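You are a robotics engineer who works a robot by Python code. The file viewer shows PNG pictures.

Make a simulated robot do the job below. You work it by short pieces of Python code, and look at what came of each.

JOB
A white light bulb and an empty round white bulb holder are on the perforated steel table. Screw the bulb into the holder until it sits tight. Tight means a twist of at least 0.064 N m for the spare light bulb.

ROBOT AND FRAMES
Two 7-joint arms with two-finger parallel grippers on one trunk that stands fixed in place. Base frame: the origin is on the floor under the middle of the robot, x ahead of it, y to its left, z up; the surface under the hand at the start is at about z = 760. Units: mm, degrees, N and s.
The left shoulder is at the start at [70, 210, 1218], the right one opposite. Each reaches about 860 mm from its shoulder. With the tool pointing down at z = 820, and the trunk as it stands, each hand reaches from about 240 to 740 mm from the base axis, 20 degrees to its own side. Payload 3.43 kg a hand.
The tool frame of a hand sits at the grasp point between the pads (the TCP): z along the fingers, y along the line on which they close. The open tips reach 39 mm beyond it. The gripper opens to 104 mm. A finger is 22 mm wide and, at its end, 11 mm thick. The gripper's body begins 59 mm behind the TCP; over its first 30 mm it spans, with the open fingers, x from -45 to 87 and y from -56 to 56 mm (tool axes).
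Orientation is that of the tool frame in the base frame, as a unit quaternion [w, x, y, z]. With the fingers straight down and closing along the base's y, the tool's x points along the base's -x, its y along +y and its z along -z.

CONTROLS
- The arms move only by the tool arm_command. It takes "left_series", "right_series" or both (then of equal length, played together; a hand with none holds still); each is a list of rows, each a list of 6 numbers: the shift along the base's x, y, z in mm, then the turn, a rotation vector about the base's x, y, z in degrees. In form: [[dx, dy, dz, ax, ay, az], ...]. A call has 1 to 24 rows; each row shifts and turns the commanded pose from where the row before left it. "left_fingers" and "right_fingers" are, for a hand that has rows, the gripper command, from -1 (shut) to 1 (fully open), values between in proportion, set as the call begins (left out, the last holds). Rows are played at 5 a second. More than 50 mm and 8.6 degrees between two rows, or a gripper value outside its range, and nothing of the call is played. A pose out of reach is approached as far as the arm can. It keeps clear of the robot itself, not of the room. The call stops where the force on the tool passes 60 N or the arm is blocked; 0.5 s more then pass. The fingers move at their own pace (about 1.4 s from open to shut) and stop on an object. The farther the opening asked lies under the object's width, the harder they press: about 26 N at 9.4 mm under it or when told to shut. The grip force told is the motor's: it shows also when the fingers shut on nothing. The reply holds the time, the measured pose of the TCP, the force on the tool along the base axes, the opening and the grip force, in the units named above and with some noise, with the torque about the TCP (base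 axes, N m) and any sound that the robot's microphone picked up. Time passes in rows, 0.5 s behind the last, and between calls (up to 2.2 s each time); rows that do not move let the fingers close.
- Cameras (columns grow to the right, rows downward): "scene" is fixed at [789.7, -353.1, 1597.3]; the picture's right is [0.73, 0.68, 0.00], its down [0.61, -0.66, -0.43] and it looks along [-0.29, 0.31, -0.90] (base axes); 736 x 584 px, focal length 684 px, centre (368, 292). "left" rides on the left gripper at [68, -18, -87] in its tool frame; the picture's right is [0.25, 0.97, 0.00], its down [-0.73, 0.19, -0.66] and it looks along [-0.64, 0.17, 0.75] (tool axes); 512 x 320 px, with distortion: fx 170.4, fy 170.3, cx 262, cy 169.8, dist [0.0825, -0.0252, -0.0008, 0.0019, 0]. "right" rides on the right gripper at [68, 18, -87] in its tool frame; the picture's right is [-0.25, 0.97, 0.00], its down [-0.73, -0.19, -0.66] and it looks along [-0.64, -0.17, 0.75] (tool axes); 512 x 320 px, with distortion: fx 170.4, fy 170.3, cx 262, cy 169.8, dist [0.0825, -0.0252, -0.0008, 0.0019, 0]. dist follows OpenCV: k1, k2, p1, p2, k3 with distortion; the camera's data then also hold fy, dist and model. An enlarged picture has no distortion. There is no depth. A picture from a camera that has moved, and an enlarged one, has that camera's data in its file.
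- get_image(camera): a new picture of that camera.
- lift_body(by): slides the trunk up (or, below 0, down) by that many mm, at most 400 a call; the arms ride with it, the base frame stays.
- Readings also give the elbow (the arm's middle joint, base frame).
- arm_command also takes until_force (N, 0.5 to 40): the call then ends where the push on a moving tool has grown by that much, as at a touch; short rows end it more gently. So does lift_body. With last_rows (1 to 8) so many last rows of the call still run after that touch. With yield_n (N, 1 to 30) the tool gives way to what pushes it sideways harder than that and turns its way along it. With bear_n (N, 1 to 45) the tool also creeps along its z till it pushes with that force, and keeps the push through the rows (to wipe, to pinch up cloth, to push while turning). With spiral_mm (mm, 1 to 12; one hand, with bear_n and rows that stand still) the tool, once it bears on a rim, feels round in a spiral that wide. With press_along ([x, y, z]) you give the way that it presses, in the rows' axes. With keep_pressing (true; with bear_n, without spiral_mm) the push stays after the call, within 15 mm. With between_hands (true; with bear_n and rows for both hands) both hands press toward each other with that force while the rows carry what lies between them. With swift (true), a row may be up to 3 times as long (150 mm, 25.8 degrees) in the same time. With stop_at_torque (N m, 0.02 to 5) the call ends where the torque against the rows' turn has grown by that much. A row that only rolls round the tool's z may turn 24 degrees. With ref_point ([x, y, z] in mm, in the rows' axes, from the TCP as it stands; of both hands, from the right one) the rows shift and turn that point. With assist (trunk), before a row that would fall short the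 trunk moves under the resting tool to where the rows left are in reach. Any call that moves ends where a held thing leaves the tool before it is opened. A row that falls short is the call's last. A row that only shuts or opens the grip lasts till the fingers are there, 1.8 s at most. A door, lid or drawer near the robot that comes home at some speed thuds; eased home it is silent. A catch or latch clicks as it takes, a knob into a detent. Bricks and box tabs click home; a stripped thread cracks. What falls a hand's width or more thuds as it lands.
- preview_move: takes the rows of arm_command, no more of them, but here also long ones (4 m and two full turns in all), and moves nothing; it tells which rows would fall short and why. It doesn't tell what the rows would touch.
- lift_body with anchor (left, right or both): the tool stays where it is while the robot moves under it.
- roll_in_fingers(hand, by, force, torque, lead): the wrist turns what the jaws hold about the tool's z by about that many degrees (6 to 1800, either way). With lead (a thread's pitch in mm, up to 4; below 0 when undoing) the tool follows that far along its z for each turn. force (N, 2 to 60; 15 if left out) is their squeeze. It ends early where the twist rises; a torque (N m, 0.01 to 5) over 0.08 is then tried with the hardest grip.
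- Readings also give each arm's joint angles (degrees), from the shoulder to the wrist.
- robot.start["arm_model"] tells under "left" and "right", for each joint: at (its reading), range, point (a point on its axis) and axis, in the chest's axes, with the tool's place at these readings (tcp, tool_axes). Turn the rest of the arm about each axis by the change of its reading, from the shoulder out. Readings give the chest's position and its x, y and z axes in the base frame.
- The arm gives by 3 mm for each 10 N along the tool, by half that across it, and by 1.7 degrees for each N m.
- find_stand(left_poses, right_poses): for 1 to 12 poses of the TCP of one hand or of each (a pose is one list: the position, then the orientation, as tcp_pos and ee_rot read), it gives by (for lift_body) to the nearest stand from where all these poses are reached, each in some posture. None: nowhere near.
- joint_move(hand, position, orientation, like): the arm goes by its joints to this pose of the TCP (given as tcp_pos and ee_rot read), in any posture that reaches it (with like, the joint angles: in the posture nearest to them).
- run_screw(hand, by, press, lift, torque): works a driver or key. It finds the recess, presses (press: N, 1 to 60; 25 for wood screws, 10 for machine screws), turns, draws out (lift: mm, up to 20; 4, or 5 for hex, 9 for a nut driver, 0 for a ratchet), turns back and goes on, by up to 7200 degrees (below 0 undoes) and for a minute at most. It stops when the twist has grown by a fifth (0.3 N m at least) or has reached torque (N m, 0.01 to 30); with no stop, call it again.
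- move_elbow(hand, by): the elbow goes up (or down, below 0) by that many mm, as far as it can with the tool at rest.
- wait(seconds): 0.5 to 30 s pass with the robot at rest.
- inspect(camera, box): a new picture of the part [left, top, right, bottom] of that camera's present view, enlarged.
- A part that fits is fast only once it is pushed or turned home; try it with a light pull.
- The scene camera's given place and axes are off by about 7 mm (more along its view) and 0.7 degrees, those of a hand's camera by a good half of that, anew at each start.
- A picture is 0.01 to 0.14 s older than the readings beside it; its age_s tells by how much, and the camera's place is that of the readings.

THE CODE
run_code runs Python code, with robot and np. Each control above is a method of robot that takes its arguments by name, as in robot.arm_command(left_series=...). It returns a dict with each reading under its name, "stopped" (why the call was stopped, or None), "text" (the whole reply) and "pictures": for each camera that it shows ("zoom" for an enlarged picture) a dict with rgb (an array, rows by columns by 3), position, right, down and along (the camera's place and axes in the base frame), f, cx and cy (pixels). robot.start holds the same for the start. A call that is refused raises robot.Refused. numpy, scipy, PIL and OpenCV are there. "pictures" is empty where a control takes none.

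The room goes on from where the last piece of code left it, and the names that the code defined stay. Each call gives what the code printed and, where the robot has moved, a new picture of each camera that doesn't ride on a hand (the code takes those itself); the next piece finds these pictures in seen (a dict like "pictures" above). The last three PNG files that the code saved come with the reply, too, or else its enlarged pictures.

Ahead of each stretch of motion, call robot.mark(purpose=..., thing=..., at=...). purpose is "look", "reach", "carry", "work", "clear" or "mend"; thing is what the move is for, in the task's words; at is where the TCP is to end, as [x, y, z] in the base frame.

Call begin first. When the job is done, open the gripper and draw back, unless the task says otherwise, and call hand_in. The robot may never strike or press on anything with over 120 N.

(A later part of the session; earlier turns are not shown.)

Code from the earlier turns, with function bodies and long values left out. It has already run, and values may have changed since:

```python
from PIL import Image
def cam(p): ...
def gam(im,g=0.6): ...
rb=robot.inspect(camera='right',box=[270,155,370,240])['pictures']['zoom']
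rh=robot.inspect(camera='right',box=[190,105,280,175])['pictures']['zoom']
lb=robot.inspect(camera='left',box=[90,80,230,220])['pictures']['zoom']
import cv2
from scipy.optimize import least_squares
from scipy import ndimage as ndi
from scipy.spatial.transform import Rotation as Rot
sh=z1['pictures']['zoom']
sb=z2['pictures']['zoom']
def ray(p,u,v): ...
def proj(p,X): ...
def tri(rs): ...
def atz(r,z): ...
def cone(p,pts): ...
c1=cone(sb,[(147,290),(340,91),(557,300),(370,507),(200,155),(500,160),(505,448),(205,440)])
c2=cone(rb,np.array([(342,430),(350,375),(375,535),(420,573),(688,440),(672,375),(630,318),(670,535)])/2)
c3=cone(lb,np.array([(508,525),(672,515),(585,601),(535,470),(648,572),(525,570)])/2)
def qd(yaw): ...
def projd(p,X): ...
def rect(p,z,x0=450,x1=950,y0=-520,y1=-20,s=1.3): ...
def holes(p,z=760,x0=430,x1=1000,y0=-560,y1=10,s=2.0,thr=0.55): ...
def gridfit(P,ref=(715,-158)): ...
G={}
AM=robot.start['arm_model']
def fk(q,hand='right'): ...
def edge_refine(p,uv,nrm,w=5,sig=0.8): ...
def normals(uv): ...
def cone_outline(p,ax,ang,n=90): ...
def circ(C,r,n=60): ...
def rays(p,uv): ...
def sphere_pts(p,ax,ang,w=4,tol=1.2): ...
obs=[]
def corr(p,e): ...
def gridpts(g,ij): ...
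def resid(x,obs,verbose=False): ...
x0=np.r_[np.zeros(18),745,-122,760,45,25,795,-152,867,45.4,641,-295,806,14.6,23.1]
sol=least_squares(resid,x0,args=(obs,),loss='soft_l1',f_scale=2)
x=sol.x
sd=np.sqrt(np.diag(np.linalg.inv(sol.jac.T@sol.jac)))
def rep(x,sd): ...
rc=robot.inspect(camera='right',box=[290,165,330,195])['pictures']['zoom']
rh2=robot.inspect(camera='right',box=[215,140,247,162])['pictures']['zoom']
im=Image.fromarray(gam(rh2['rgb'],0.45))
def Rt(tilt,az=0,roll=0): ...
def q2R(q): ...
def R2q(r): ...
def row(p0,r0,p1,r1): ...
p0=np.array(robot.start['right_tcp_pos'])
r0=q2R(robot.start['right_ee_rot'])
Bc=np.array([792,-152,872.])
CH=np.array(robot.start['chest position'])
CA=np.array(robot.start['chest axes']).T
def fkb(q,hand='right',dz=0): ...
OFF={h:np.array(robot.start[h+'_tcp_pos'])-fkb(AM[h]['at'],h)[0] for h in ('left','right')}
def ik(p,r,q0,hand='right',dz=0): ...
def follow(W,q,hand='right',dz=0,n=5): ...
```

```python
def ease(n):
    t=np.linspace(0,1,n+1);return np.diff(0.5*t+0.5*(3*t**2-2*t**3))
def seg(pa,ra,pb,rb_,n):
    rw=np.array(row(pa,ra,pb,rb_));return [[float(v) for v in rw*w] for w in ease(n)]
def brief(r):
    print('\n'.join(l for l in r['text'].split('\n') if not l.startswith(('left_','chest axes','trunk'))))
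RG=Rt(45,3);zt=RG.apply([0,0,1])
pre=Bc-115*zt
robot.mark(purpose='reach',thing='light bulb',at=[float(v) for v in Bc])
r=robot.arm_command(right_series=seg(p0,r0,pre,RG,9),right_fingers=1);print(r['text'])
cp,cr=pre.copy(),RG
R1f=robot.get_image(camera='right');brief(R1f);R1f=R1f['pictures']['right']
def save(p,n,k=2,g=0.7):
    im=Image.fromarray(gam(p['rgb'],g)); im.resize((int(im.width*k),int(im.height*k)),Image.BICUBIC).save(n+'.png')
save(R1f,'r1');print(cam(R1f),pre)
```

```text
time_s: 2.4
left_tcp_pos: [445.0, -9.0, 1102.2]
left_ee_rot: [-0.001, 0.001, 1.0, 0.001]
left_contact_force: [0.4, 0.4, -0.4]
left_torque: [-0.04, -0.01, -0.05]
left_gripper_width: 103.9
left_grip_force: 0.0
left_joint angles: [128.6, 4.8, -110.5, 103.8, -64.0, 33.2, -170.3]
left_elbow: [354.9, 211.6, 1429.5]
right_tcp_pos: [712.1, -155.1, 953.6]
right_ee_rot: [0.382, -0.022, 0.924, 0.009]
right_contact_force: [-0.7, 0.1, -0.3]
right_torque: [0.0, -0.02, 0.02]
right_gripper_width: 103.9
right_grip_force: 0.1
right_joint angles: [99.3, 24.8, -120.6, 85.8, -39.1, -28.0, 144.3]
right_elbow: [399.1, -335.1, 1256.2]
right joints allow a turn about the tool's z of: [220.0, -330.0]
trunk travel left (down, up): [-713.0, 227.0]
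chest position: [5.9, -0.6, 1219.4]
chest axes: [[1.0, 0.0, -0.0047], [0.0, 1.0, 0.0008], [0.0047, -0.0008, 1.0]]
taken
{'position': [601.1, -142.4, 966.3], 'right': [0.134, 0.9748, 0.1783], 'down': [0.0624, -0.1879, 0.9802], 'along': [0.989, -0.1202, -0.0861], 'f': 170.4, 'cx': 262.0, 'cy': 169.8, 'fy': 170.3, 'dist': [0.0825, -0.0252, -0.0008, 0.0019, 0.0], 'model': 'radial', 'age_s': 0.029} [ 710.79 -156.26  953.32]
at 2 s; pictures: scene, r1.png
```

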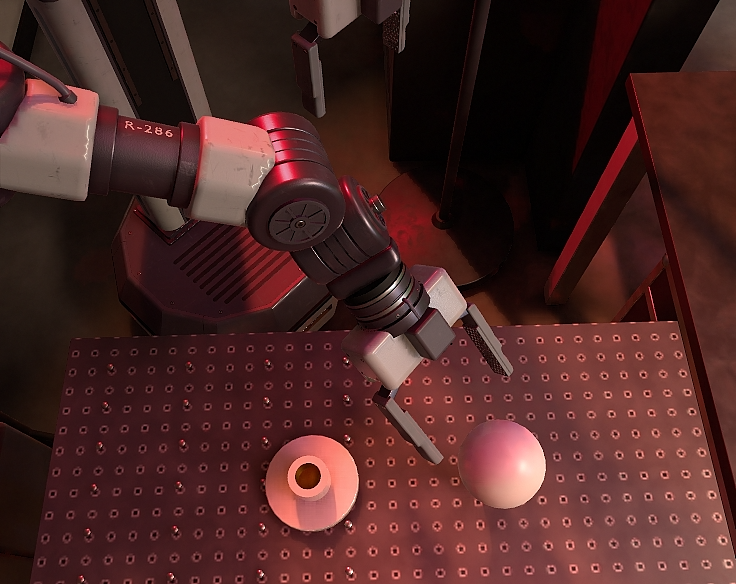

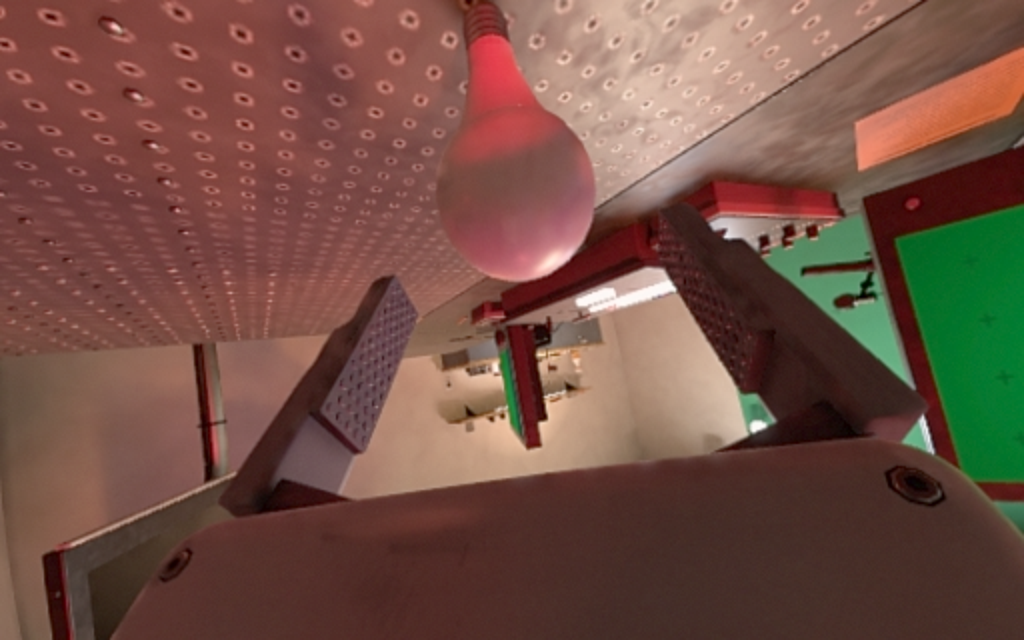

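```python
def zoom(c,box): return robot.inspect(camera=c,box=box)['pictures']['zoom']
R1b=zoom('right',[200,0,320,150]);R1g=zoom('right',[60,0,260,110]);R1g2=zoom('right',[250,0,420,90])
print(cam(R1b));print(cam(R1g))
F1=zoom('right',[140,125,230,235]);F2=zoom('right',[310,90,400,205])
SF=zoom('scene',[360,290,540,475])
def toolpts(P,r,hand='right'): return np.array(r[hand+'_tcp_pos'])+q2R(r[hand+'_ee_rot']).apply(P)
tips=np.array([[sx*11,sy*52,39] for sy in(-1,1) for sx in (1,-1)],float)
def draw(p,X,k=2,g=0.6,col=(0,255,0),rad=3):
    im=cv2.resize(gam(p['rgb'],g),None,fx=k,fy=k,interpolation=cv2.INTER_CUBIC)
    for u,v in projd(p,X): cv2.circle(im,(int(round(u*k-.5)),int(round(v*k-.5))),rad,col,1)
    return im
r1_=r
for n,p in (('F1',F1),('F2',F2),('SF',SF)):
    Image.fromarray(draw(p,toolpts(tips,r))).save(n+'.png');print(n,projd(p,toolpts(tips,r))*2)
```

```text
{'position': [601.1, -142.4, 966.3], 'right': [0.134, 0.9748, 0.1783], 'down': [0.0624, -0.1879, 0.9802], 'along': [0.989, -0.1202, -0.0861], 'f': 385.9, 'cx': 260.5, 'cy': 364.3, 'age_s': 0.029}
{'position': [601.1, -142.4, 966.3], 'right': [0.134, 0.9748, 0.1783], 'down': [0.0624, -0.1879, 0.9802], 'along': [0.989, -0.1202, -0.0861], 'f': 460.3, 'cx': 517.3, 'cy': 453.1, 'age_s': 0.029}
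F1 [[ 584.11   73.79]
 [ 652.25  192.47]
 [1331.73 -109.49]
 [1333.82   42.17]]
F2 [[-350.68  261.1 ]
 [-284.91  375.65]
 [ 370.95   84.19]
 [ 372.97  230.58]]
SF [[ 595.25 1030.97]
 [ 684.11 1075.03]
 [ 983.57  544.39]
 [1078.32  573.38]]
at 2 s; pictures: F1.png, F2.png, SF.png
```

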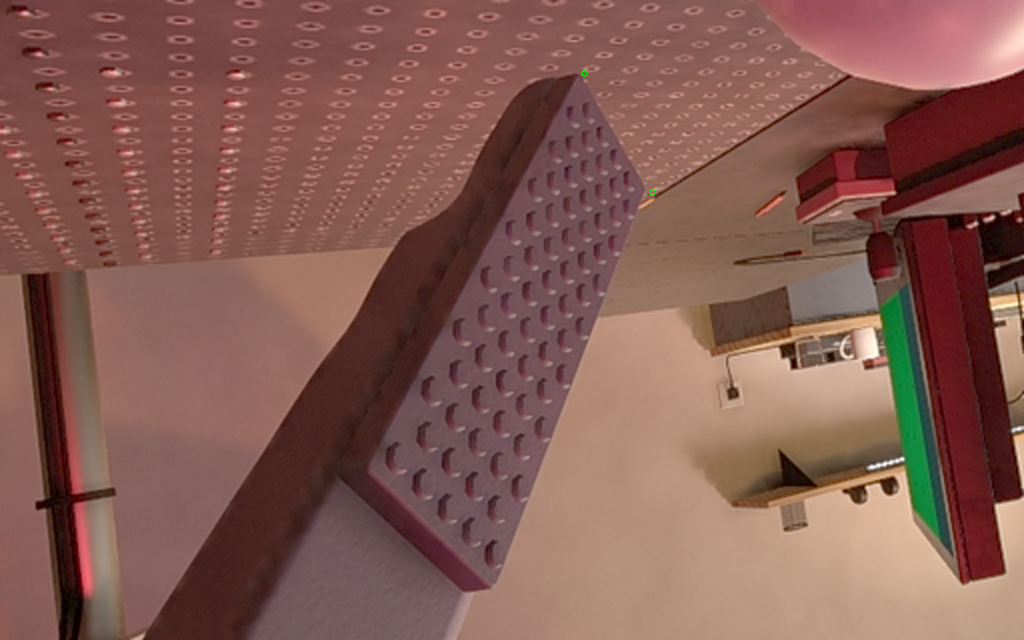

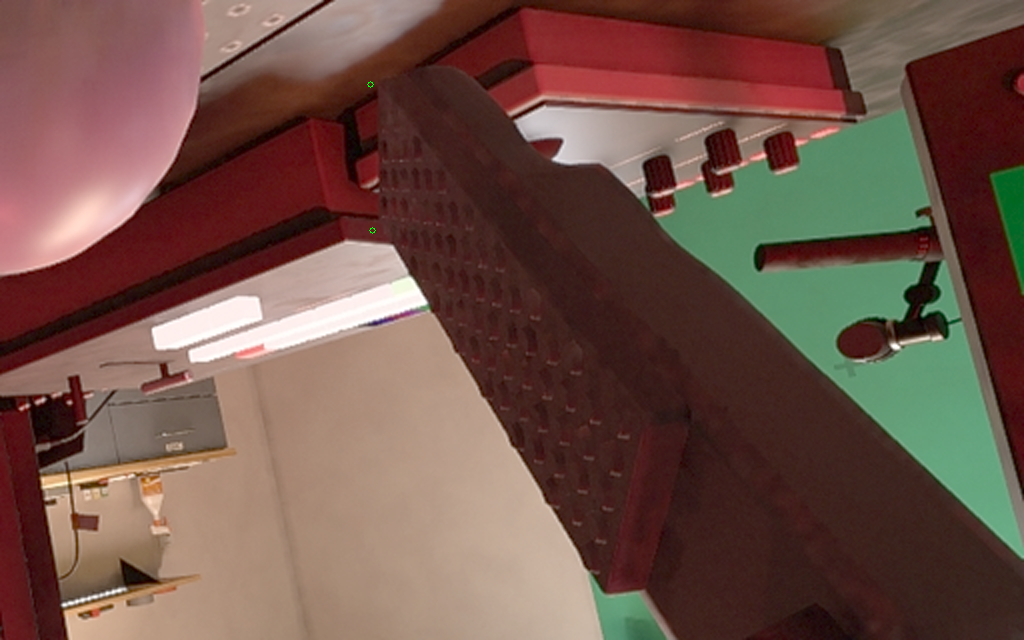

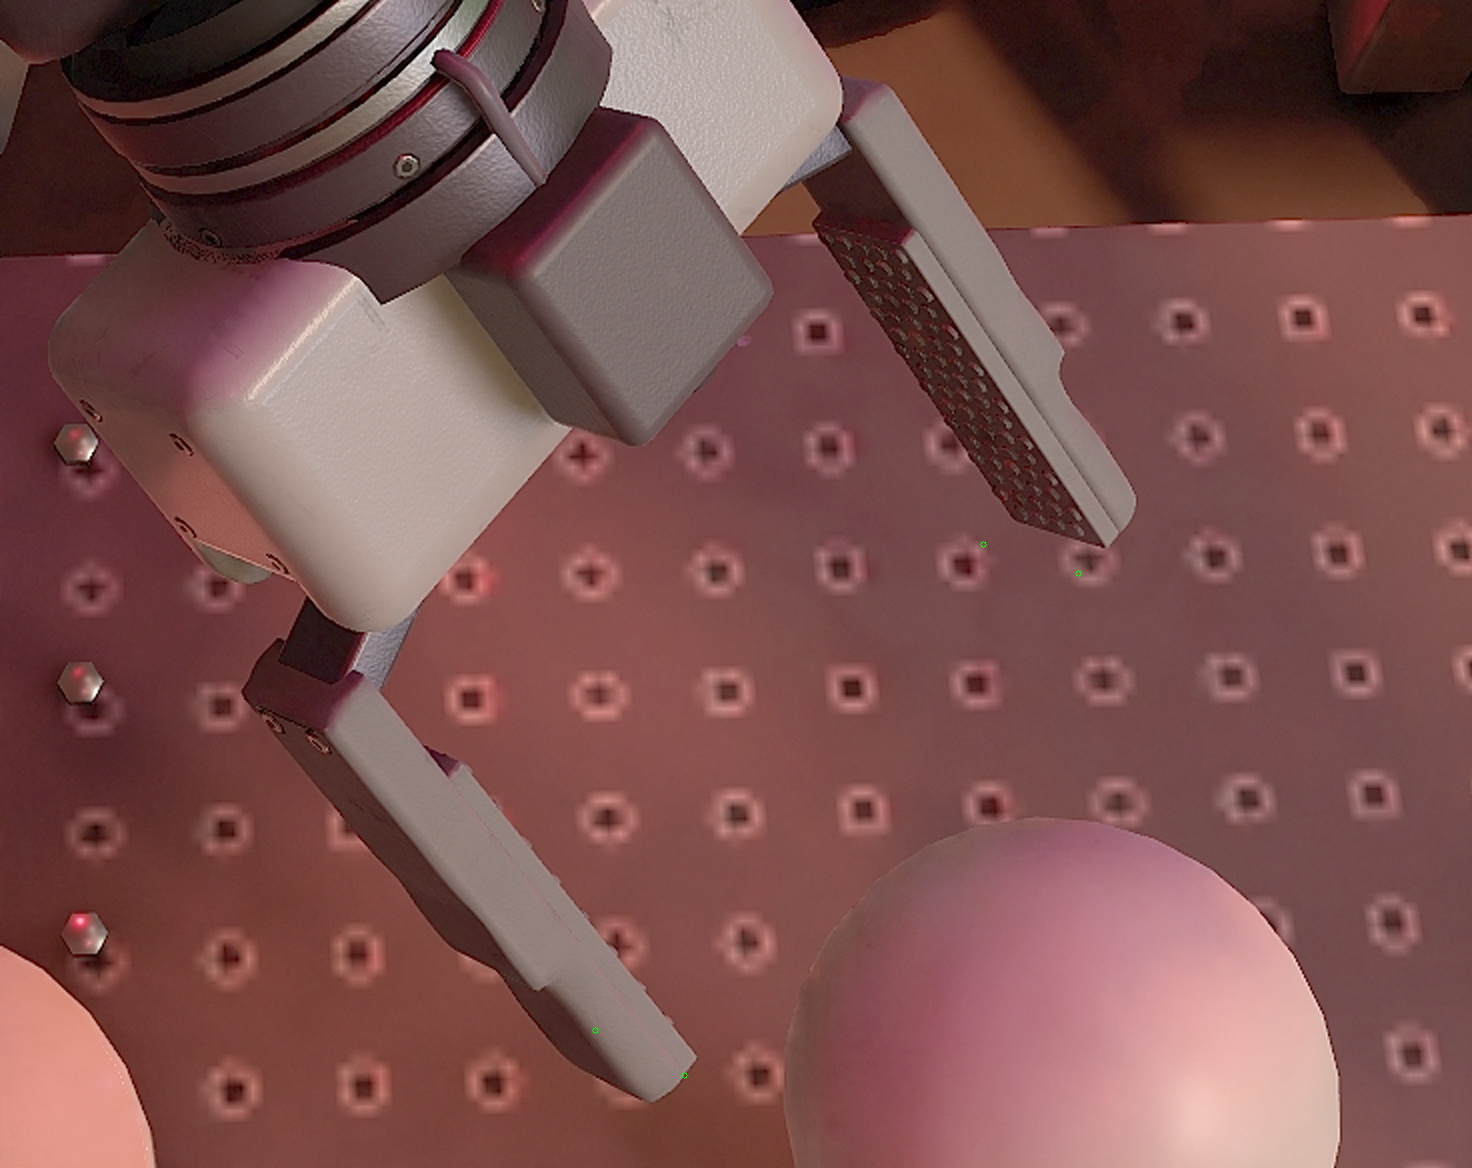

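```python
def Eof(x,n): return x[{'S':slice(0,6),'R':slice(6,12),'L':slice(12,18)}[n[0]]]
def gridobs(n,p,x,maxd=420,thr=0.55,tol=6):
    q=corr(p,Eof(x,n));g=x[18:23];P=holes(q,g[2],thr=thr)
    if len(P)==0: return None
    a=np.radians(g[3]);B=g[4]*np.array([[np.cos(a),np.sin(a)],[-np.sin(a),np.cos(a)]])
    ij=np.round((P[:,:2]-g[:2])@np.linalg.inv(B));e=(P-gridpts(g,ij))[:,:2]
    ok=np.linalg.norm(P-q['position'],axis=1)<maxd
    med=np.median(e[ok],axis=0);ok&=np.linalg.norm(e-med,axis=1)<tol
    print(n,'grid',ok.sum(),med,e[ok].std(0))
    return (n,p,'grid',(projd(q,P[ok]),ij[ok]))
def sphobs(n,p,x,C=None,w=8):
    q=corr(p,Eof(x,n));C=x[23:26] if C is None else C;d=C-q['position'];D=np.linalg.norm(d)
    pts=sphere_pts(q,d/D,np.arcsin(x[26]/D),w=w,tol=1.5)
    Dd=rays(q,pts);a=np.linalg.lstsq(Dd,np.ones(len(Dd)),rcond=None)[0];nn=np.linalg.norm(a)
    pts=sphere_pts(q,a/nn,np.arccos(1/nn),w=3,tol=0.9);print(n,'sph',len(pts))
    return (n,p,'sph',pts)
obs2=[(n+'0',p,k,d) for n,p,k,d in obs]
for p in (R1b,R1g,R1g2): obs2.append(gridobs('R1',p,x))
obs2.append(sphobs('R1',R1b,x))
sg=np.array([[sx,sy,1] for sy in(-1,1) for sx in (1,-1)],float)
obs2+= [('R1',F1,'fin',(np.array([(578,74),(647,190)])/2,sg[[0,1]],r1_)),('R1',F2,'fin',(np.array([(380,80),(382,228)])/2,sg[[2,3]],r1_)),('S0',SF,'fin',(np.array([(697,1058),(1015,520),(1108,548)])/2,sg[[1,2,3]],r1_))]
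views=['R0','R1']
def getcam(x,n,p,noise=True):
    q=corr(p,Eof(x,n))
    if noise and n in views: k=35+6*views.index(n);q=corr(q,x[k:k+6])
    return q
def resid(x,obs,verbose=False):
    g=x[18:23];Bc=x[23:26];Br=x[26];Hc=x[27:30];ri,ro=x[30:32]
    r=[x[0:6]/[4,4,8,.4,.4,.4],x[6:12]/[2.3,2.3,4,.25,.25,.25],x[12:18]/[2.3,2.3,4,.25,.25,.25],[(g[2]-760)/5],(x[32:35]-[11,52,39])/[.4,.5,.7],(x[35:].reshape(-1,6)/[.5,.5,.5,.1,.1,.1]).ravel()]
    for n,p,kind,dat in obs:
        q=getcam(x,n,p,kind!='fin');o=q['position']
        if kind=='grid':
            D=rays(q,dat[0]);X=o+D*((g[2]-o[2])/D[:,2])[:,None];e=(X-gridpts(g,dat[1]))[:,:2].ravel();s=1.0
        elif kind=='sph':
            D=rays(q,dat);e=np.linalg.norm(np.cross(D,Bc-o),axis=1)-Br;s=0.8
        elif kind=='fin':
            D=rays(q,dat[0]);e=np.cross(D,toolpts(dat[1]*x[32:35],dat[2])-o).ravel();s=0.3 if n[0]=='R' else 0.7
        else:
            D=rays(q,dat);X=o+D*((Hc[2]-o[2])/D[:,2])[:,None];e=np.linalg.norm(X-Hc,axis=1)-(ri if kind=='in' else ro);s=0.8
        if verbose: print(n,kind,len(e),round(e.mean(),2),round(e.std(),2))
        r.append(e/s)
    return np.concatenate(r)
def fit(x,verbose=True):
    x=np.r_[x,np.zeros(35+6*len(views)-len(x))]
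    sol=least_squares(resid,x,args=(obs2,),loss='soft_l1',f_scale=1.5);x=sol.x;resid(x,obs2,verbose)
    sd=np.sqrt(np.diag(np.linalg.inv(sol.jac.T@sol.jac)));rep(x,sd);print(x[32:35]);print(x[35:].reshape(-1,6));return x
x=fit(np.r_[x[:32],11,52,39])
q=getcam(x,'R1',R1b);B=x[23:26]
X=np.vstack([circ([B[0],B[1],x[20]+h],13.2,16) for h in (0,22)]+[B[None]])
Image.fromarray(draw(q,X,3,rad=2)).save('b.png')
q=getcam(x,'R0',rc);Image.fromarray(draw(q,X,2,rad=2)).save('b2.png')
```

```text
R1 grid 59 [-5.29 -0.83] [0.91 2.04]
R1 grid 57 [-4.73  0.87] [0.99 1.1 ]
R1 grid 29 [-5.29 -3.65] [0.92 0.79]
R1 sph 65
S0 sph 76 -0.01 0.15
R0 sph 70 -0.05 0.31
L0 sph 78 0.07 0.51
S0 in 60 0.15 0.07
S0 out 60 -0.12 0.12
R0 in 60 0.09 0.17
R0 out 50 0.06 0.31
L0 in 60 -0.25 0.23
L0 out 55 0.12 0.52
S0 grid 316 0.0 0.23
R0 grid 562 0.01 0.23
L0 grid 378 -0.0 0.23
R1 grid 118 0.02 0.2
R1 grid 114 -0.03 0.22
R1 grid 58 -0.01 0.18
R1 sph 65 -0.02 0.21
R1 fin 6 -0.04 0.13
R1 fin 6 0.05 0.12
S0 fin 9 -0.17 0.3
S [ 0.    5.45  8.43  0.08 -0.25 -0.26] [1.25 1.46 2.52 0.11 0.1  0.11]
R [-0.41  0.31  0.26 -0.12  0.07  0.11] [0.34 0.51 0.81 0.07 0.11 0.08]
L [-3.5   0.04  9.69 -0.12 -0.58  0.14] [1.03 0.7  1.4  0.04 0.08 0.09]
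grid [ 747.96 -125.44  759.91   44.79   24.96] [0.71 0.44 1.35 0.12 0.1 ]
bulb [ 791.87 -155.64  871.24   44.54] [0.79 0.42 0.99 0.19]
holder [ 642.66 -296.57  806.96   14.39   22.98] [0.59 0.69 1.19 0.08 0.11]
[10.89 52.71 38.32]
[[-0.88  0.43  0.01  0.   -0.04  0.06]
 [ 0.14 -0.41 -0.11 -0.01 -0.01  0.01]]
at 2 s; pictures: b.png, b2.png
```

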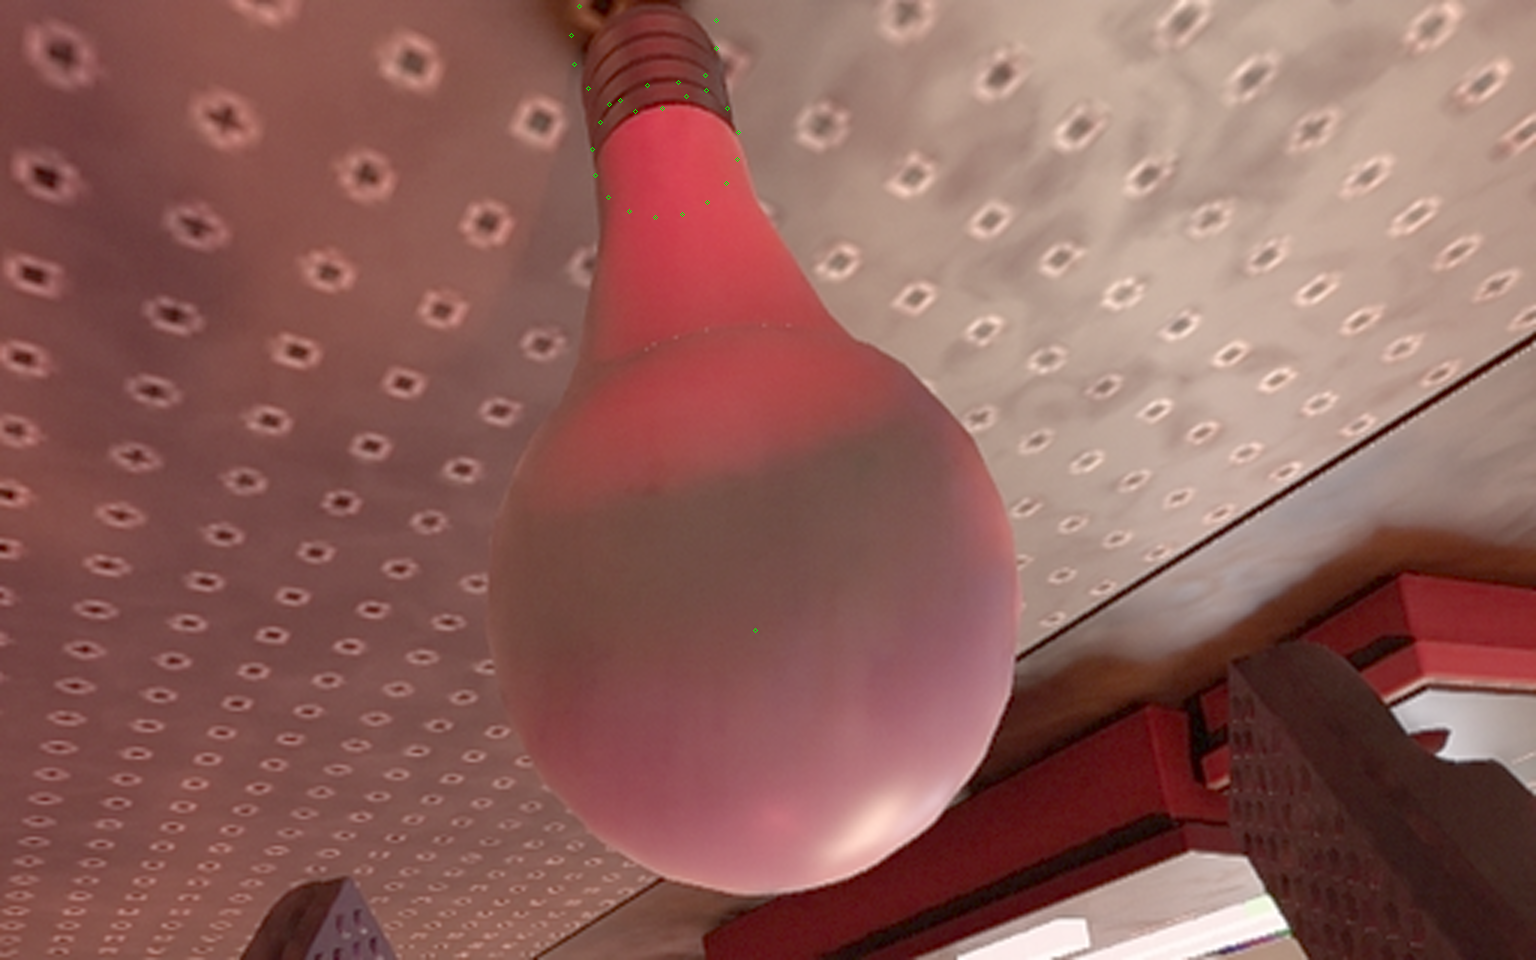

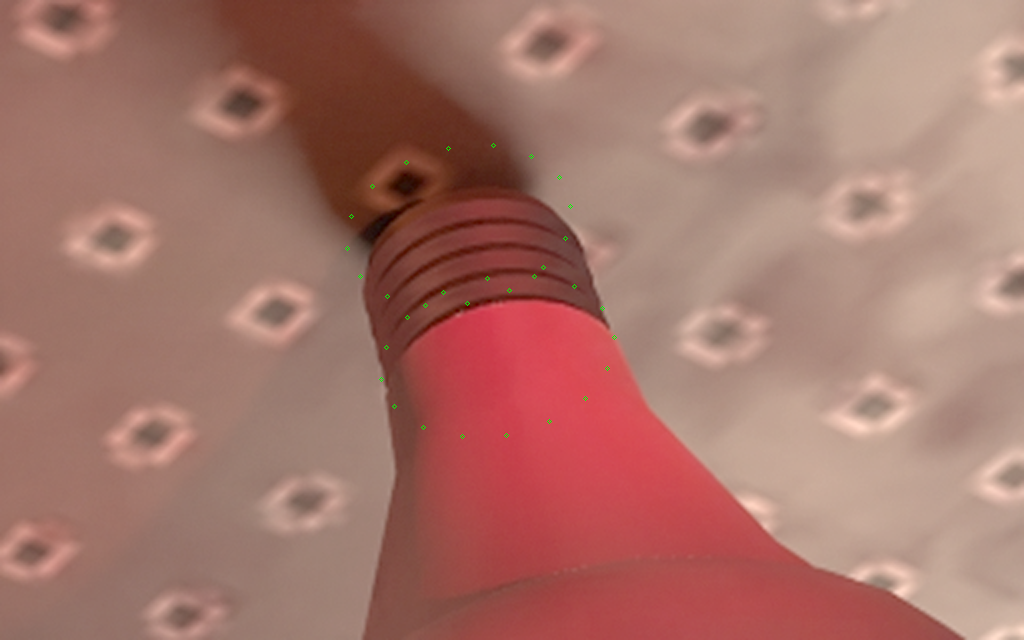

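```python
def pose(r,h='right'): return np.array(r[h+'_tcp_pos']),q2R(r[h+'_ee_rot'])
B=x[23:26].copy()
pm,rm=pose(r1_)
r=robot.arm_command(right_series=seg(pm,RG,B,RG,8));brief(r)
print(B,(pose(r)[1]*RG.inv()).as_rotvec(degrees=True))
r2_=r
R2b=zoom('right',[150,40,370,260]);save(R2b,'r2')
o=sphobs('R2',R2b,x)
def sphc(o,x):
    q=corr(o[1],Eof(x,o[0]));D=rays(q,o[3]);a=np.linalg.lstsq(D,np.ones(len(D)),rcond=None)[0];nn=np.linalg.norm(a)
    return q['position']+a/nn*x[26]/np.sin(np.arccos(1/nn))
C=sphc(o,x);print(C,pose(r)[1].inv().apply(C-pose(r)[0]))
save(zoom('scene',[420,385,590,540]),'s2',1)
```

```text
time_s: 4.5
right_tcp_pos: [790.5, -155.8, 871.7]
right_ee_rot: [0.382, -0.023, 0.924, 0.009]
right_contact_force: [-0.3, 0.0, -0.9]
right_torque: [0.0, 0.03, 0.05]
right_gripper_width: 103.9
right_grip_force: 0.0
right_joint angles: [85.5, 12.8, -123.5, 50.3, -26.2, -13.3, 132.1]
right_elbow: [420.5, -261.4, 1171.4]
right joints allow a turn about the tool's z of: [220.0, -320.0]
chest position: [5.1, -0.9, 1219.0]
[ 791.87 -155.64  871.24] [-0.06  0.08 -0.17]
R2 sph 58
[ 791.81 -155.25  870.82] [-0.32  0.49  1.57]
at 4 s; pictures: scene, r2.png, s2.png
```

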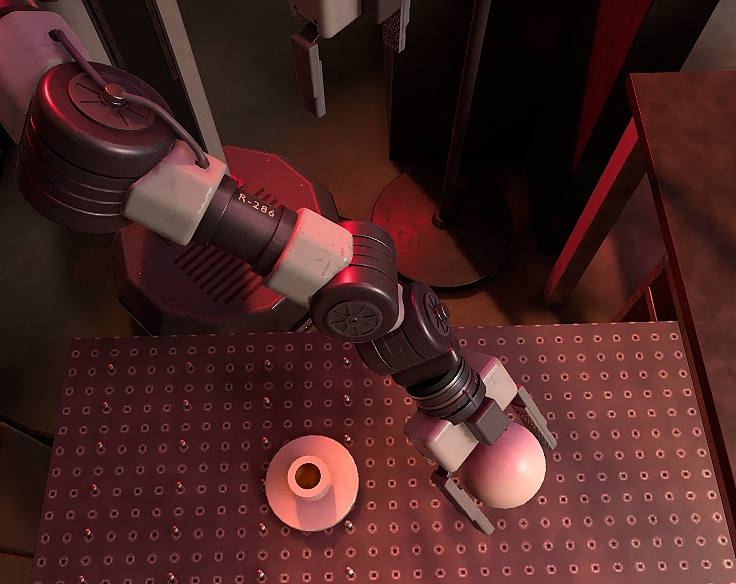

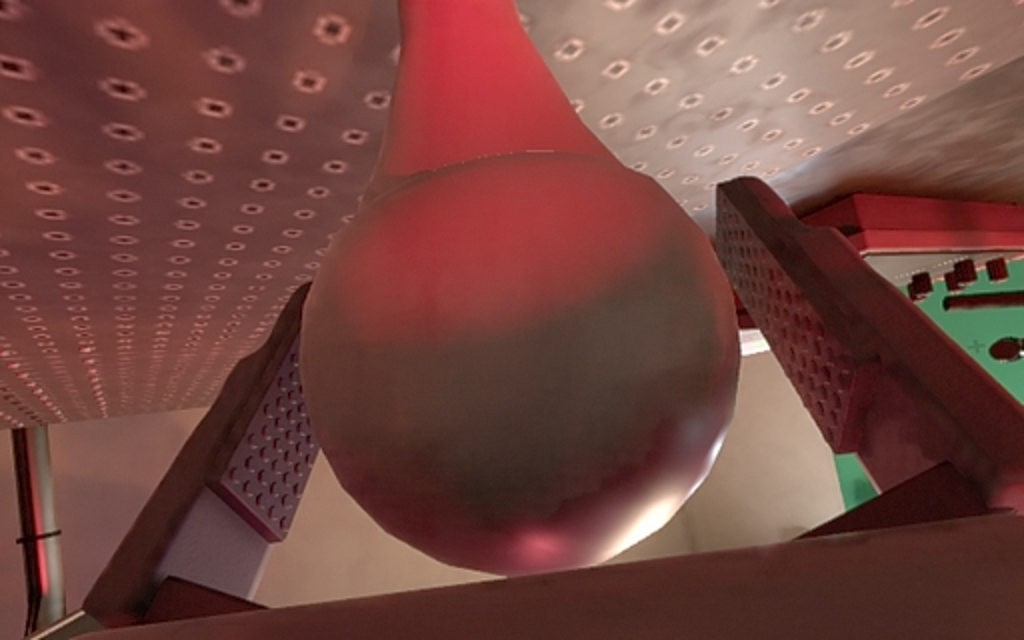

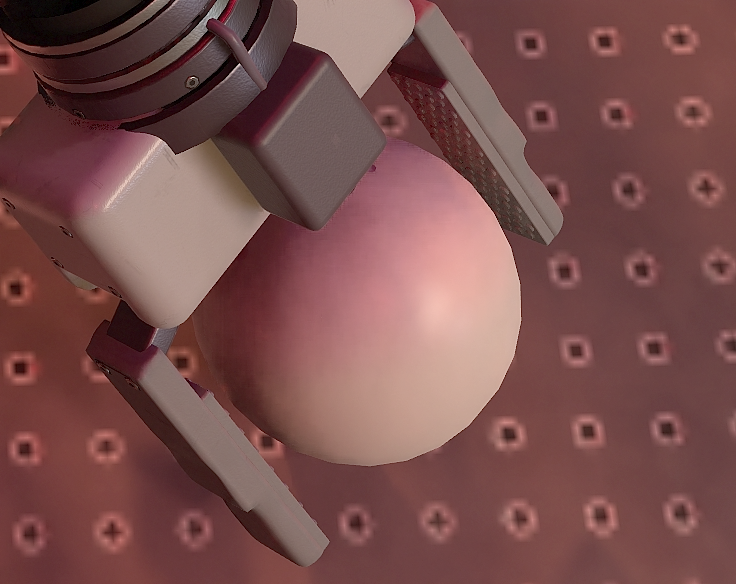

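```python
R2c=zoom('right',[190,0,300,70])
Z=[0.]*6
r=robot.arm_command(right_series=[Z]*3,right_fingers=82/52-1);brief(r)
r3_=r
R3c=zoom('right',[190,0,300,70])
Image.fromarray(gam(np.vstack([R2c['rgb'],R3c['rgb']]))).save('c.png')
R3b=zoom('right',[150,40,370,260]);save(R3b,'r3')
C=sphc(sphobs('R3',R3b,x),x);print(C,pose(r)[1].inv().apply(C-pose(r)[0]))
```

```text
time_s: 6.3
right_tcp_pos: [789.8, -155.7, 870.7]
right_ee_rot: [0.381, -0.023, 0.924, 0.009]
right_contact_force: [0.1, -0.2, 0.1]
right_mean force: [0.03, -0.2, 0.0]
right_torque: [0.02, -0.02, -0.01]
right_gripper_width: 89.2
right_grip_force: 15.5
right_joint angles: [85.8, 13.1, -123.4, 51.1, -26.4, -13.7, 132.2]
right_elbow: [421.2, -265.6, 1179.3]
right joints allow a turn about the tool's z of: [220.0, -320.0]
chest position: [5.2, -1.0, 1219.0]
R3 sph 51
[ 789.51 -154.95  872.44] [-1.05  0.76 -1.41]
at 6 s; pictures: scene, c.png, r3.png
```

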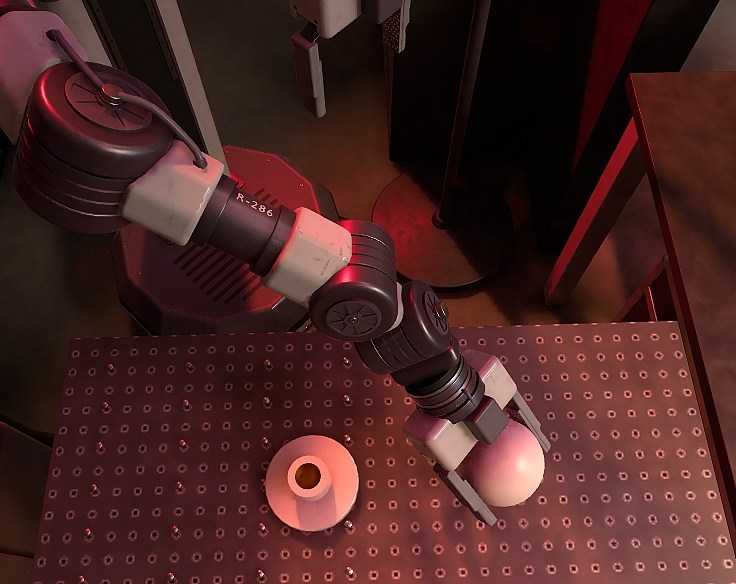

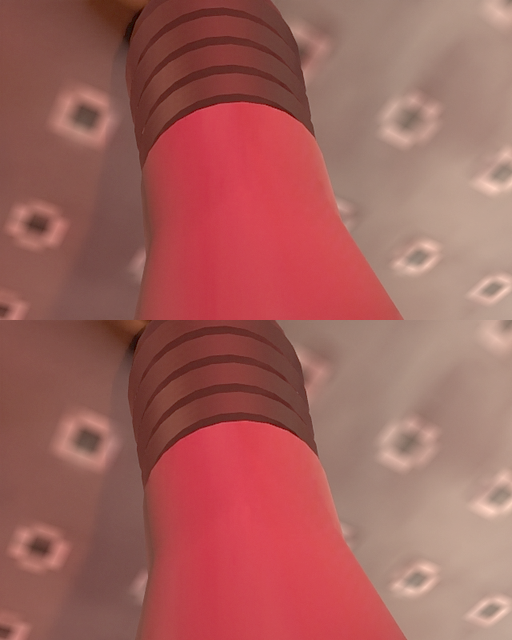

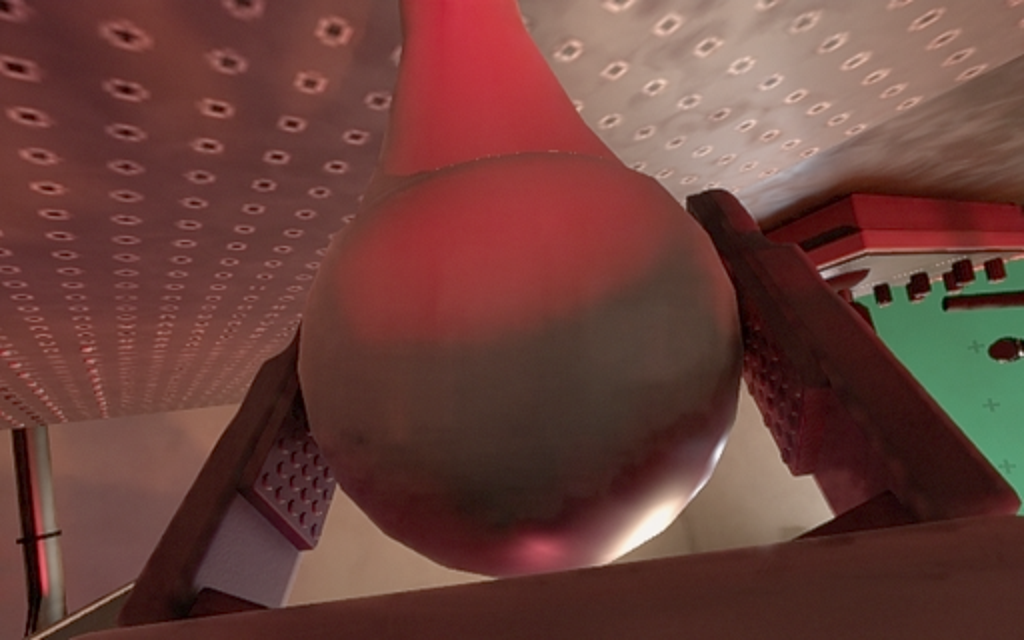

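```python
Hc=x[27:30].copy()
pm,rm=pose(r3_)
for az in (3,20,35):
    W=[(pm,RG),(pm+[-25,-25,65],RG),(np.r_[Hc[:2],933],Rt(45,az)),(np.r_[Hc[:2],902],Rt(45,az)),(np.r_[Hc[:2],902],Rt(45,-20)),(np.r_[Hc[:2],902],Rt(45,-50)),(np.r_[Hc[:2],902],Rt(0,0))]
    print(az);follow(W,np.array(r3_['right_joint angles']))
    print(robot.preview_move(right_series=[row(*W[i],*W[i+1]) for i in range(len(W)-1)])['text'])
```

```text
3
   [  95.   22. -122.   69.  -32.  -18.  135.] 0.0 [ 409. -318. 1234.]
   [ 102.   49. -128.  101.  -27.  -30.  129.] 0.0 [ 321. -461. 1252.]
   [  97.   48. -129.   99.  -22.  -31.  127.] 0.0 [ 327. -456. 1234.]
   [  95.   38. -122.   97.  -49.  -43.  163.] 0.0 [ 367. -407. 1230.]
   [ 67.  30. -69.  76. -84. -66. 172.] 26.1 [ 371. -362. 1103.]
   [ 88.  20. -97.  32. -84.   5. 102.] 0.1 [ 413. -304. 1202.]
every row is in reach
20
   [  95.   22. -122.   69.  -32.  -18.  135.] 0.0 [ 409. -318. 1234.]
   [ 102.   53. -130.   97.  -17.  -14.  109.] 0.0 [ 302. -478. 1249.]
   [  97.   52. -131.   95.  -12.  -14.  107.] 0.0 [ 309. -473. 1231.]
   [  95.   38. -122.   97.  -49.  -43.  163.] 0.0 [ 366. -408. 1229.]
   [ 67.  30. -69.  76. -84. -66. 172.] 26.1 [ 371. -362. 1103.]
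   [ 88.  20. -97.  32. -84.   5. 102.] 0.1 [ 413. -304. 1202.]
every row is in reach
35
   [  95.   22. -122.   69.  -32.  -18.  135.] 0.0 [ 409. -318. 1234.]
   [ 102.   53. -132.   91.  -12.    3.   96.] 0.0 [ 300. -480. 1248.]
   [  97.   52. -132.   88.   -8.    3.   95.] 0.0 [ 307. -475. 1230.]
   [  95.   38. -121.   97.  -49.  -43.  163.] 0.0 [ 366. -408. 1228.]
   [ 67.  30. -69.  76. -84. -66. 172.] 26.1 [ 371. -362. 1103.]
   [ 88.  20. -97.  32. -84.   5. 102.] 0.1 [ 413. -304. 1202.]
every row is in reach
at 6 s; pictures: scene
```

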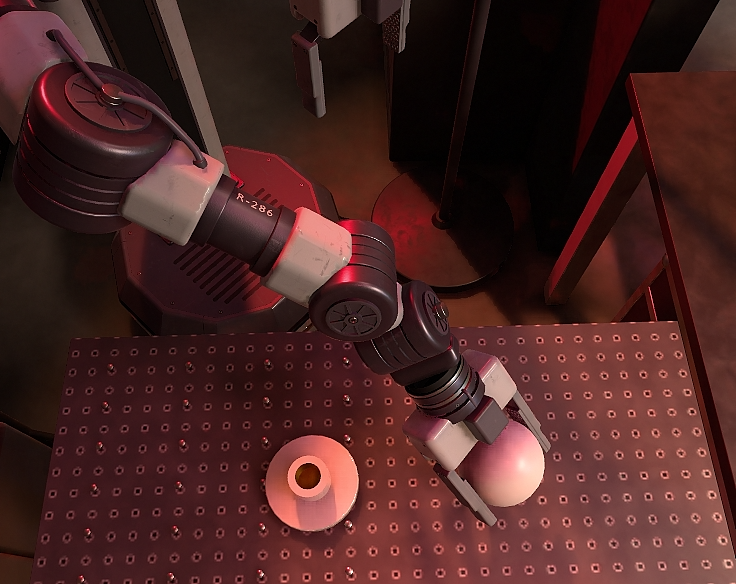

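```python
def bez(P,ra,rb_,n):
    P=np.array(P,float);t=np.r_[0,np.cumsum(ease(n))]
    pts=np.array([(1-s)**3*P[0]+3*s*(1-s)**2*P[1]+3*s*s*(1-s)*P[2]+s**3*P[3] for s in t])
    rv=(rb_*ra.inv()).as_rotvec(degrees=True);u=np.diff(3*t**2-2*t**3)
    return [[float(v) for v in np.r_[d,rv*w]] for d,w in zip(np.diff(pts,axis=0),u)],pts
RI=Rt(45,25)
tgt=np.r_[Hc[0]-1.0,Hc[1]-0.6,928.5]
rows,pts=bez([pm,pm+[0,0,85],tgt+[30,28,35],tgt],RG,RI,15);print(pts)
robot.mark(purpose='carry',thing='light bulb',at=[float(Hc[0]),float(Hc[1]),900.])
r=robot.arm_command(right_series=rows+[Z]*2);brief(r);r4_=r
R4c=zoom('right',[190,0,300,70]);R4b=zoom('right',[150,40,370,260])
L4=zoom('left',[90,90,160,180]);save(L4,'l4')
R4f=robot.get_image(camera='right')['pictures']['right'];save(R4f,'r4')
Image.fromarray(gam(np.vstack([R3c['rgb'],R4c['rgb']]))).save('c.png')
```

```text
[[ 789.8  -155.7   870.7 ]
 [ 789.25 -156.22  880.46]
 [ 787.02 -158.37  892.01]
 [ 782.34 -162.87  904.23]
 [ 774.71 -170.18  916.12]
 [ 764.05 -180.41  926.82]
 [ 750.66 -193.25  935.67]
 [ 735.2  -208.06  942.24]
 [ 718.6  -223.95  946.34]
 [ 701.92 -239.91  948.  ]
 [ 686.17 -254.94  947.44]
 [ 672.24 -268.22  945.06]
 [ 660.72 -279.17  941.37]
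 [ 651.88 -287.55  936.96]
 [ 645.64 -293.44  932.46]
 [ 641.66 -297.17  928.5 ]]
time_s: 10.2
right_tcp_pos: [642.4, -297.0, 929.5]
right_ee_rot: [0.375, -0.198, 0.902, 0.081]
right_contact_force: [0.5, -0.2, -1.3]
right_mean force: [0.2, 0.05, -0.43]
right_torque: [0.0, -0.02, 0.02]
right_gripper_width: 89.2
right_grip_force: 14.9
right_joint angles: [96.9, 55.4, -122.6, 95.7, -18.8, -9.7, 101.2]
right_elbow: [293.0, -486.5, 1227.3]
right joints allow a turn about the tool's z of: [80.0, -280.0]
chest position: [4.7, -1.7, 1218.0]
at 10 s; pictures: scene, l4.png, r4.png, c.png
```

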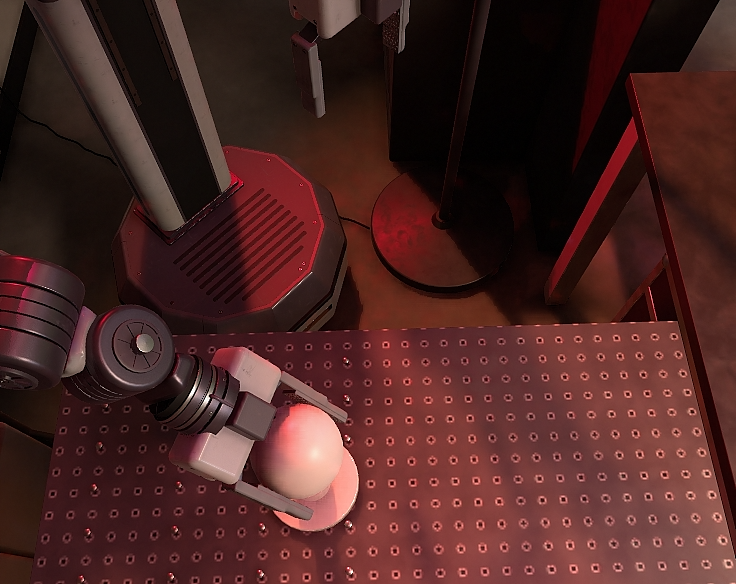

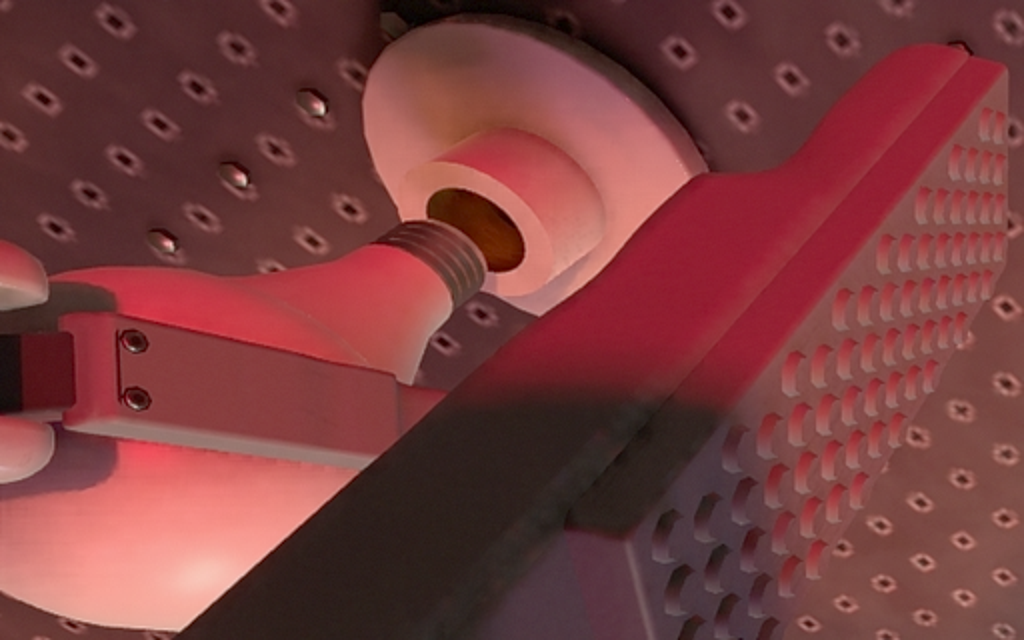

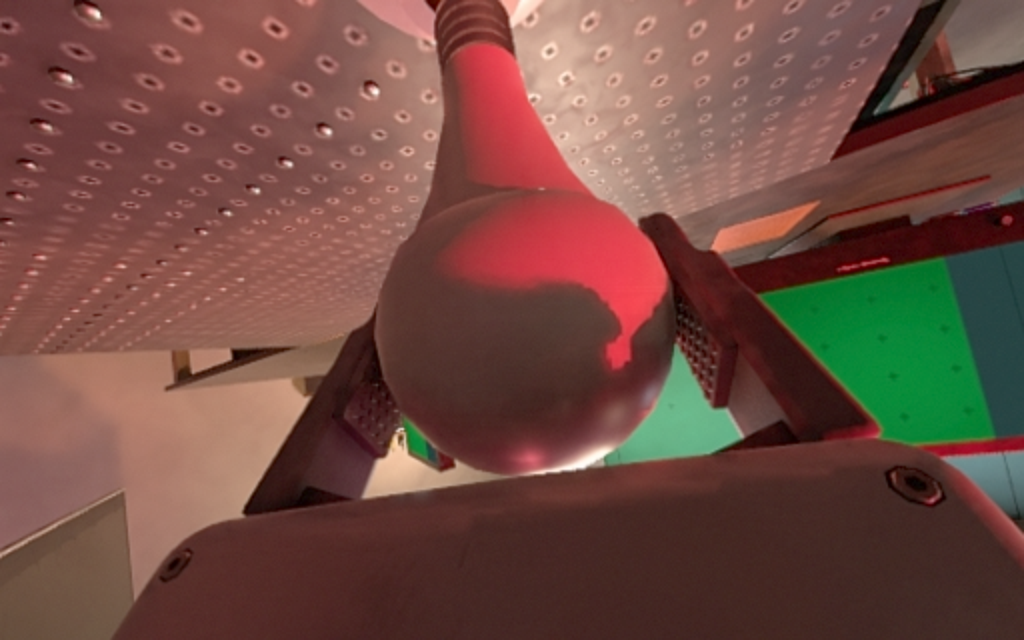

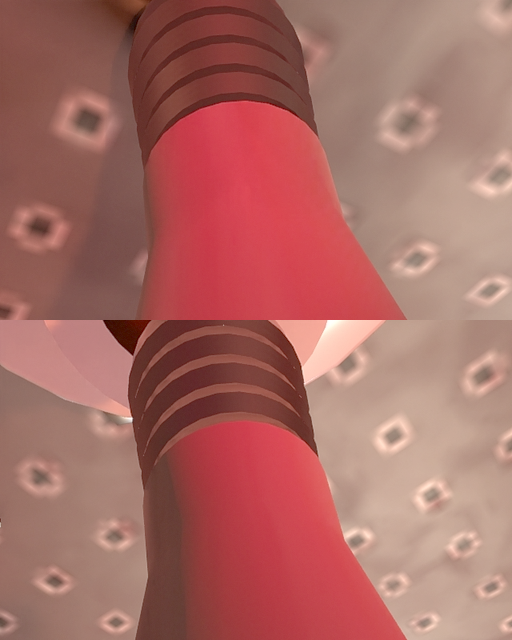

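```python
def localize(n,pics,x,maxd=420):
    os_=[o for o in (gridobs(n,p,x,maxd=maxd) for p in pics) if o is not None]
    g=x[18:23]
    def f(e):
        r=[e/[3,3,3,.5,.5,.5]]
        for _,p,_,dat in os_:
            q=corr(corr(p,Eof(x,n)),e);o=q['position'];D=rays(q,dat[0]);X=o+D*((g[2]-o[2])/D[:,2])[:,None]
            r.append((X-gridpts(g,dat[1]))[:,:2].ravel()/0.4)
        return np.concatenate(r)
    s=least_squares(f,np.zeros(6),loss='soft_l1');q0=corr(pics[0],Eof(x,n))
    print(n,'loc',s.x,'shift',corr(q0,s.x)['position']-q0['position'],s.fun[6:].std()*.4)
    return lambda p: corr(corr(p,Eof(x,n)),s.x)
fR=localize('R4',[zoom('right',[30,0,220,110]),zoom('right',[260,0,440,90])],x,350)
fL=localize('L4',[zoom('left',[60,40,270,230])],x,700)
L4z=zoom('left',[104,108,136,140]);R4z=zoom('right',[205,0,275,40])
def fitcirc(q,C,r_,sel,w=6,free='xy',thr=0.15):
    C=np.array(C,float)
    for ww in (w,3):
        P=circ(C,r_,90);uv=projd(q,P);pts,st=edge_refine(q,uv,normals(uv),ww)
        d=q['position']-C;d=d[:2]/np.linalg.norm(d[:2]);c=((P-C)[:,:2]@d)/r_
        ok=(st>thr)&sel(c);D=rays(q,pts[ok]);o=q['position']
        X=o+D*((C[2]-o[2])/D[:,2])[:,None]
        s=least_squares(lambda v:np.linalg.norm(X[:,:2]-v,axis=1)-r_,C[:2],loss='cauchy',f_scale=0.2);C[:2]=s.x
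    return C,ok.sum(),np.median(abs(s.fun))
pm4,rm4=pose(r4_)
capT=pose(r2_)[1].inv().apply(np.r_[B[:2],x[20]+25.5]-pose(r2_)[0]);print(capT)
cap=pm4+rm4.apply(capT);print('cap by kinematics',cap)
def incam(q,X): return np.array([q['right'],q['down'],q['along']])@(X-q['position'])
def outcam(q,v): return q['position']+np.array([q['right'],q['down'],q['along']]).T@v
f2=localize('R2',[R2b],x,330)
capC=incam(f2(R2c),np.r_[B[:2],x[20]+25.5]);cap2=outcam(fR(R4c),capC);print('cap by camera',cap2,Hc)
for n,q in (('a',fL(L4z)),('b',fR(R4z))):
    Image.fromarray(draw(q,np.vstack([circ(Hc,14.4,30),circ(Hc,23,30),circ(cap2,13.0,30)]),2,rad=2)).save(n+'.png')
Image.fromarray(draw(f2(R2c),circ(np.r_[B[:2],x[20]+25.5],13.0,30),2,rad=2)).save('c.png')
S4=zoom('scene',[235,390,365,520]);o=sphobs('S4',S4,x,pm4,w=14)
q=corr(S4,x[:6]);D=rays(q,o[3]);a=np.linalg.lstsq(D,np.ones(len(D)),rcond=None)[0];print('globe by scene',atz((q['position'],a),cap2[2]+85.8))
```

```text
R4 grid 27 [ 2.65 -1.43] [0.29 0.38]
R4 grid 23 [2.66 0.05] [0.27 0.38]
R4 loc [ 1.51 -1.15 -0.7   0.07 -0.03 -0.07] shift [-1.18  1.43 -0.8 ] 0.25194618730093643
L4 grid 170 [-0.11 -0.05] [0.23 0.22]
L4 loc [ 0.03  0.11 -0.08  0.    0.01 -0.  ] shift [0.02 0.03 0.13] 0.22048223189015093
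[59.96  0.17 62.07]
cap by kinematics [ 643.94 -296.33  843.21]
R2 grid 47 [0.83 0.26] [0.27 0.38]
R2 loc [-0.44 -0.02 -0.13  0.06 -0.02  0.03] shift [-0.19 -0.41 -0.09] 0.2325715609028233
cap by camera [ 642.02 -295.79  843.79] [ 642.66 -296.57  806.96]
S4 sph 57
globe by scene [ 641.06 -295.98  929.59]
at 10 s; pictures: a.png, b.png, c.png
```

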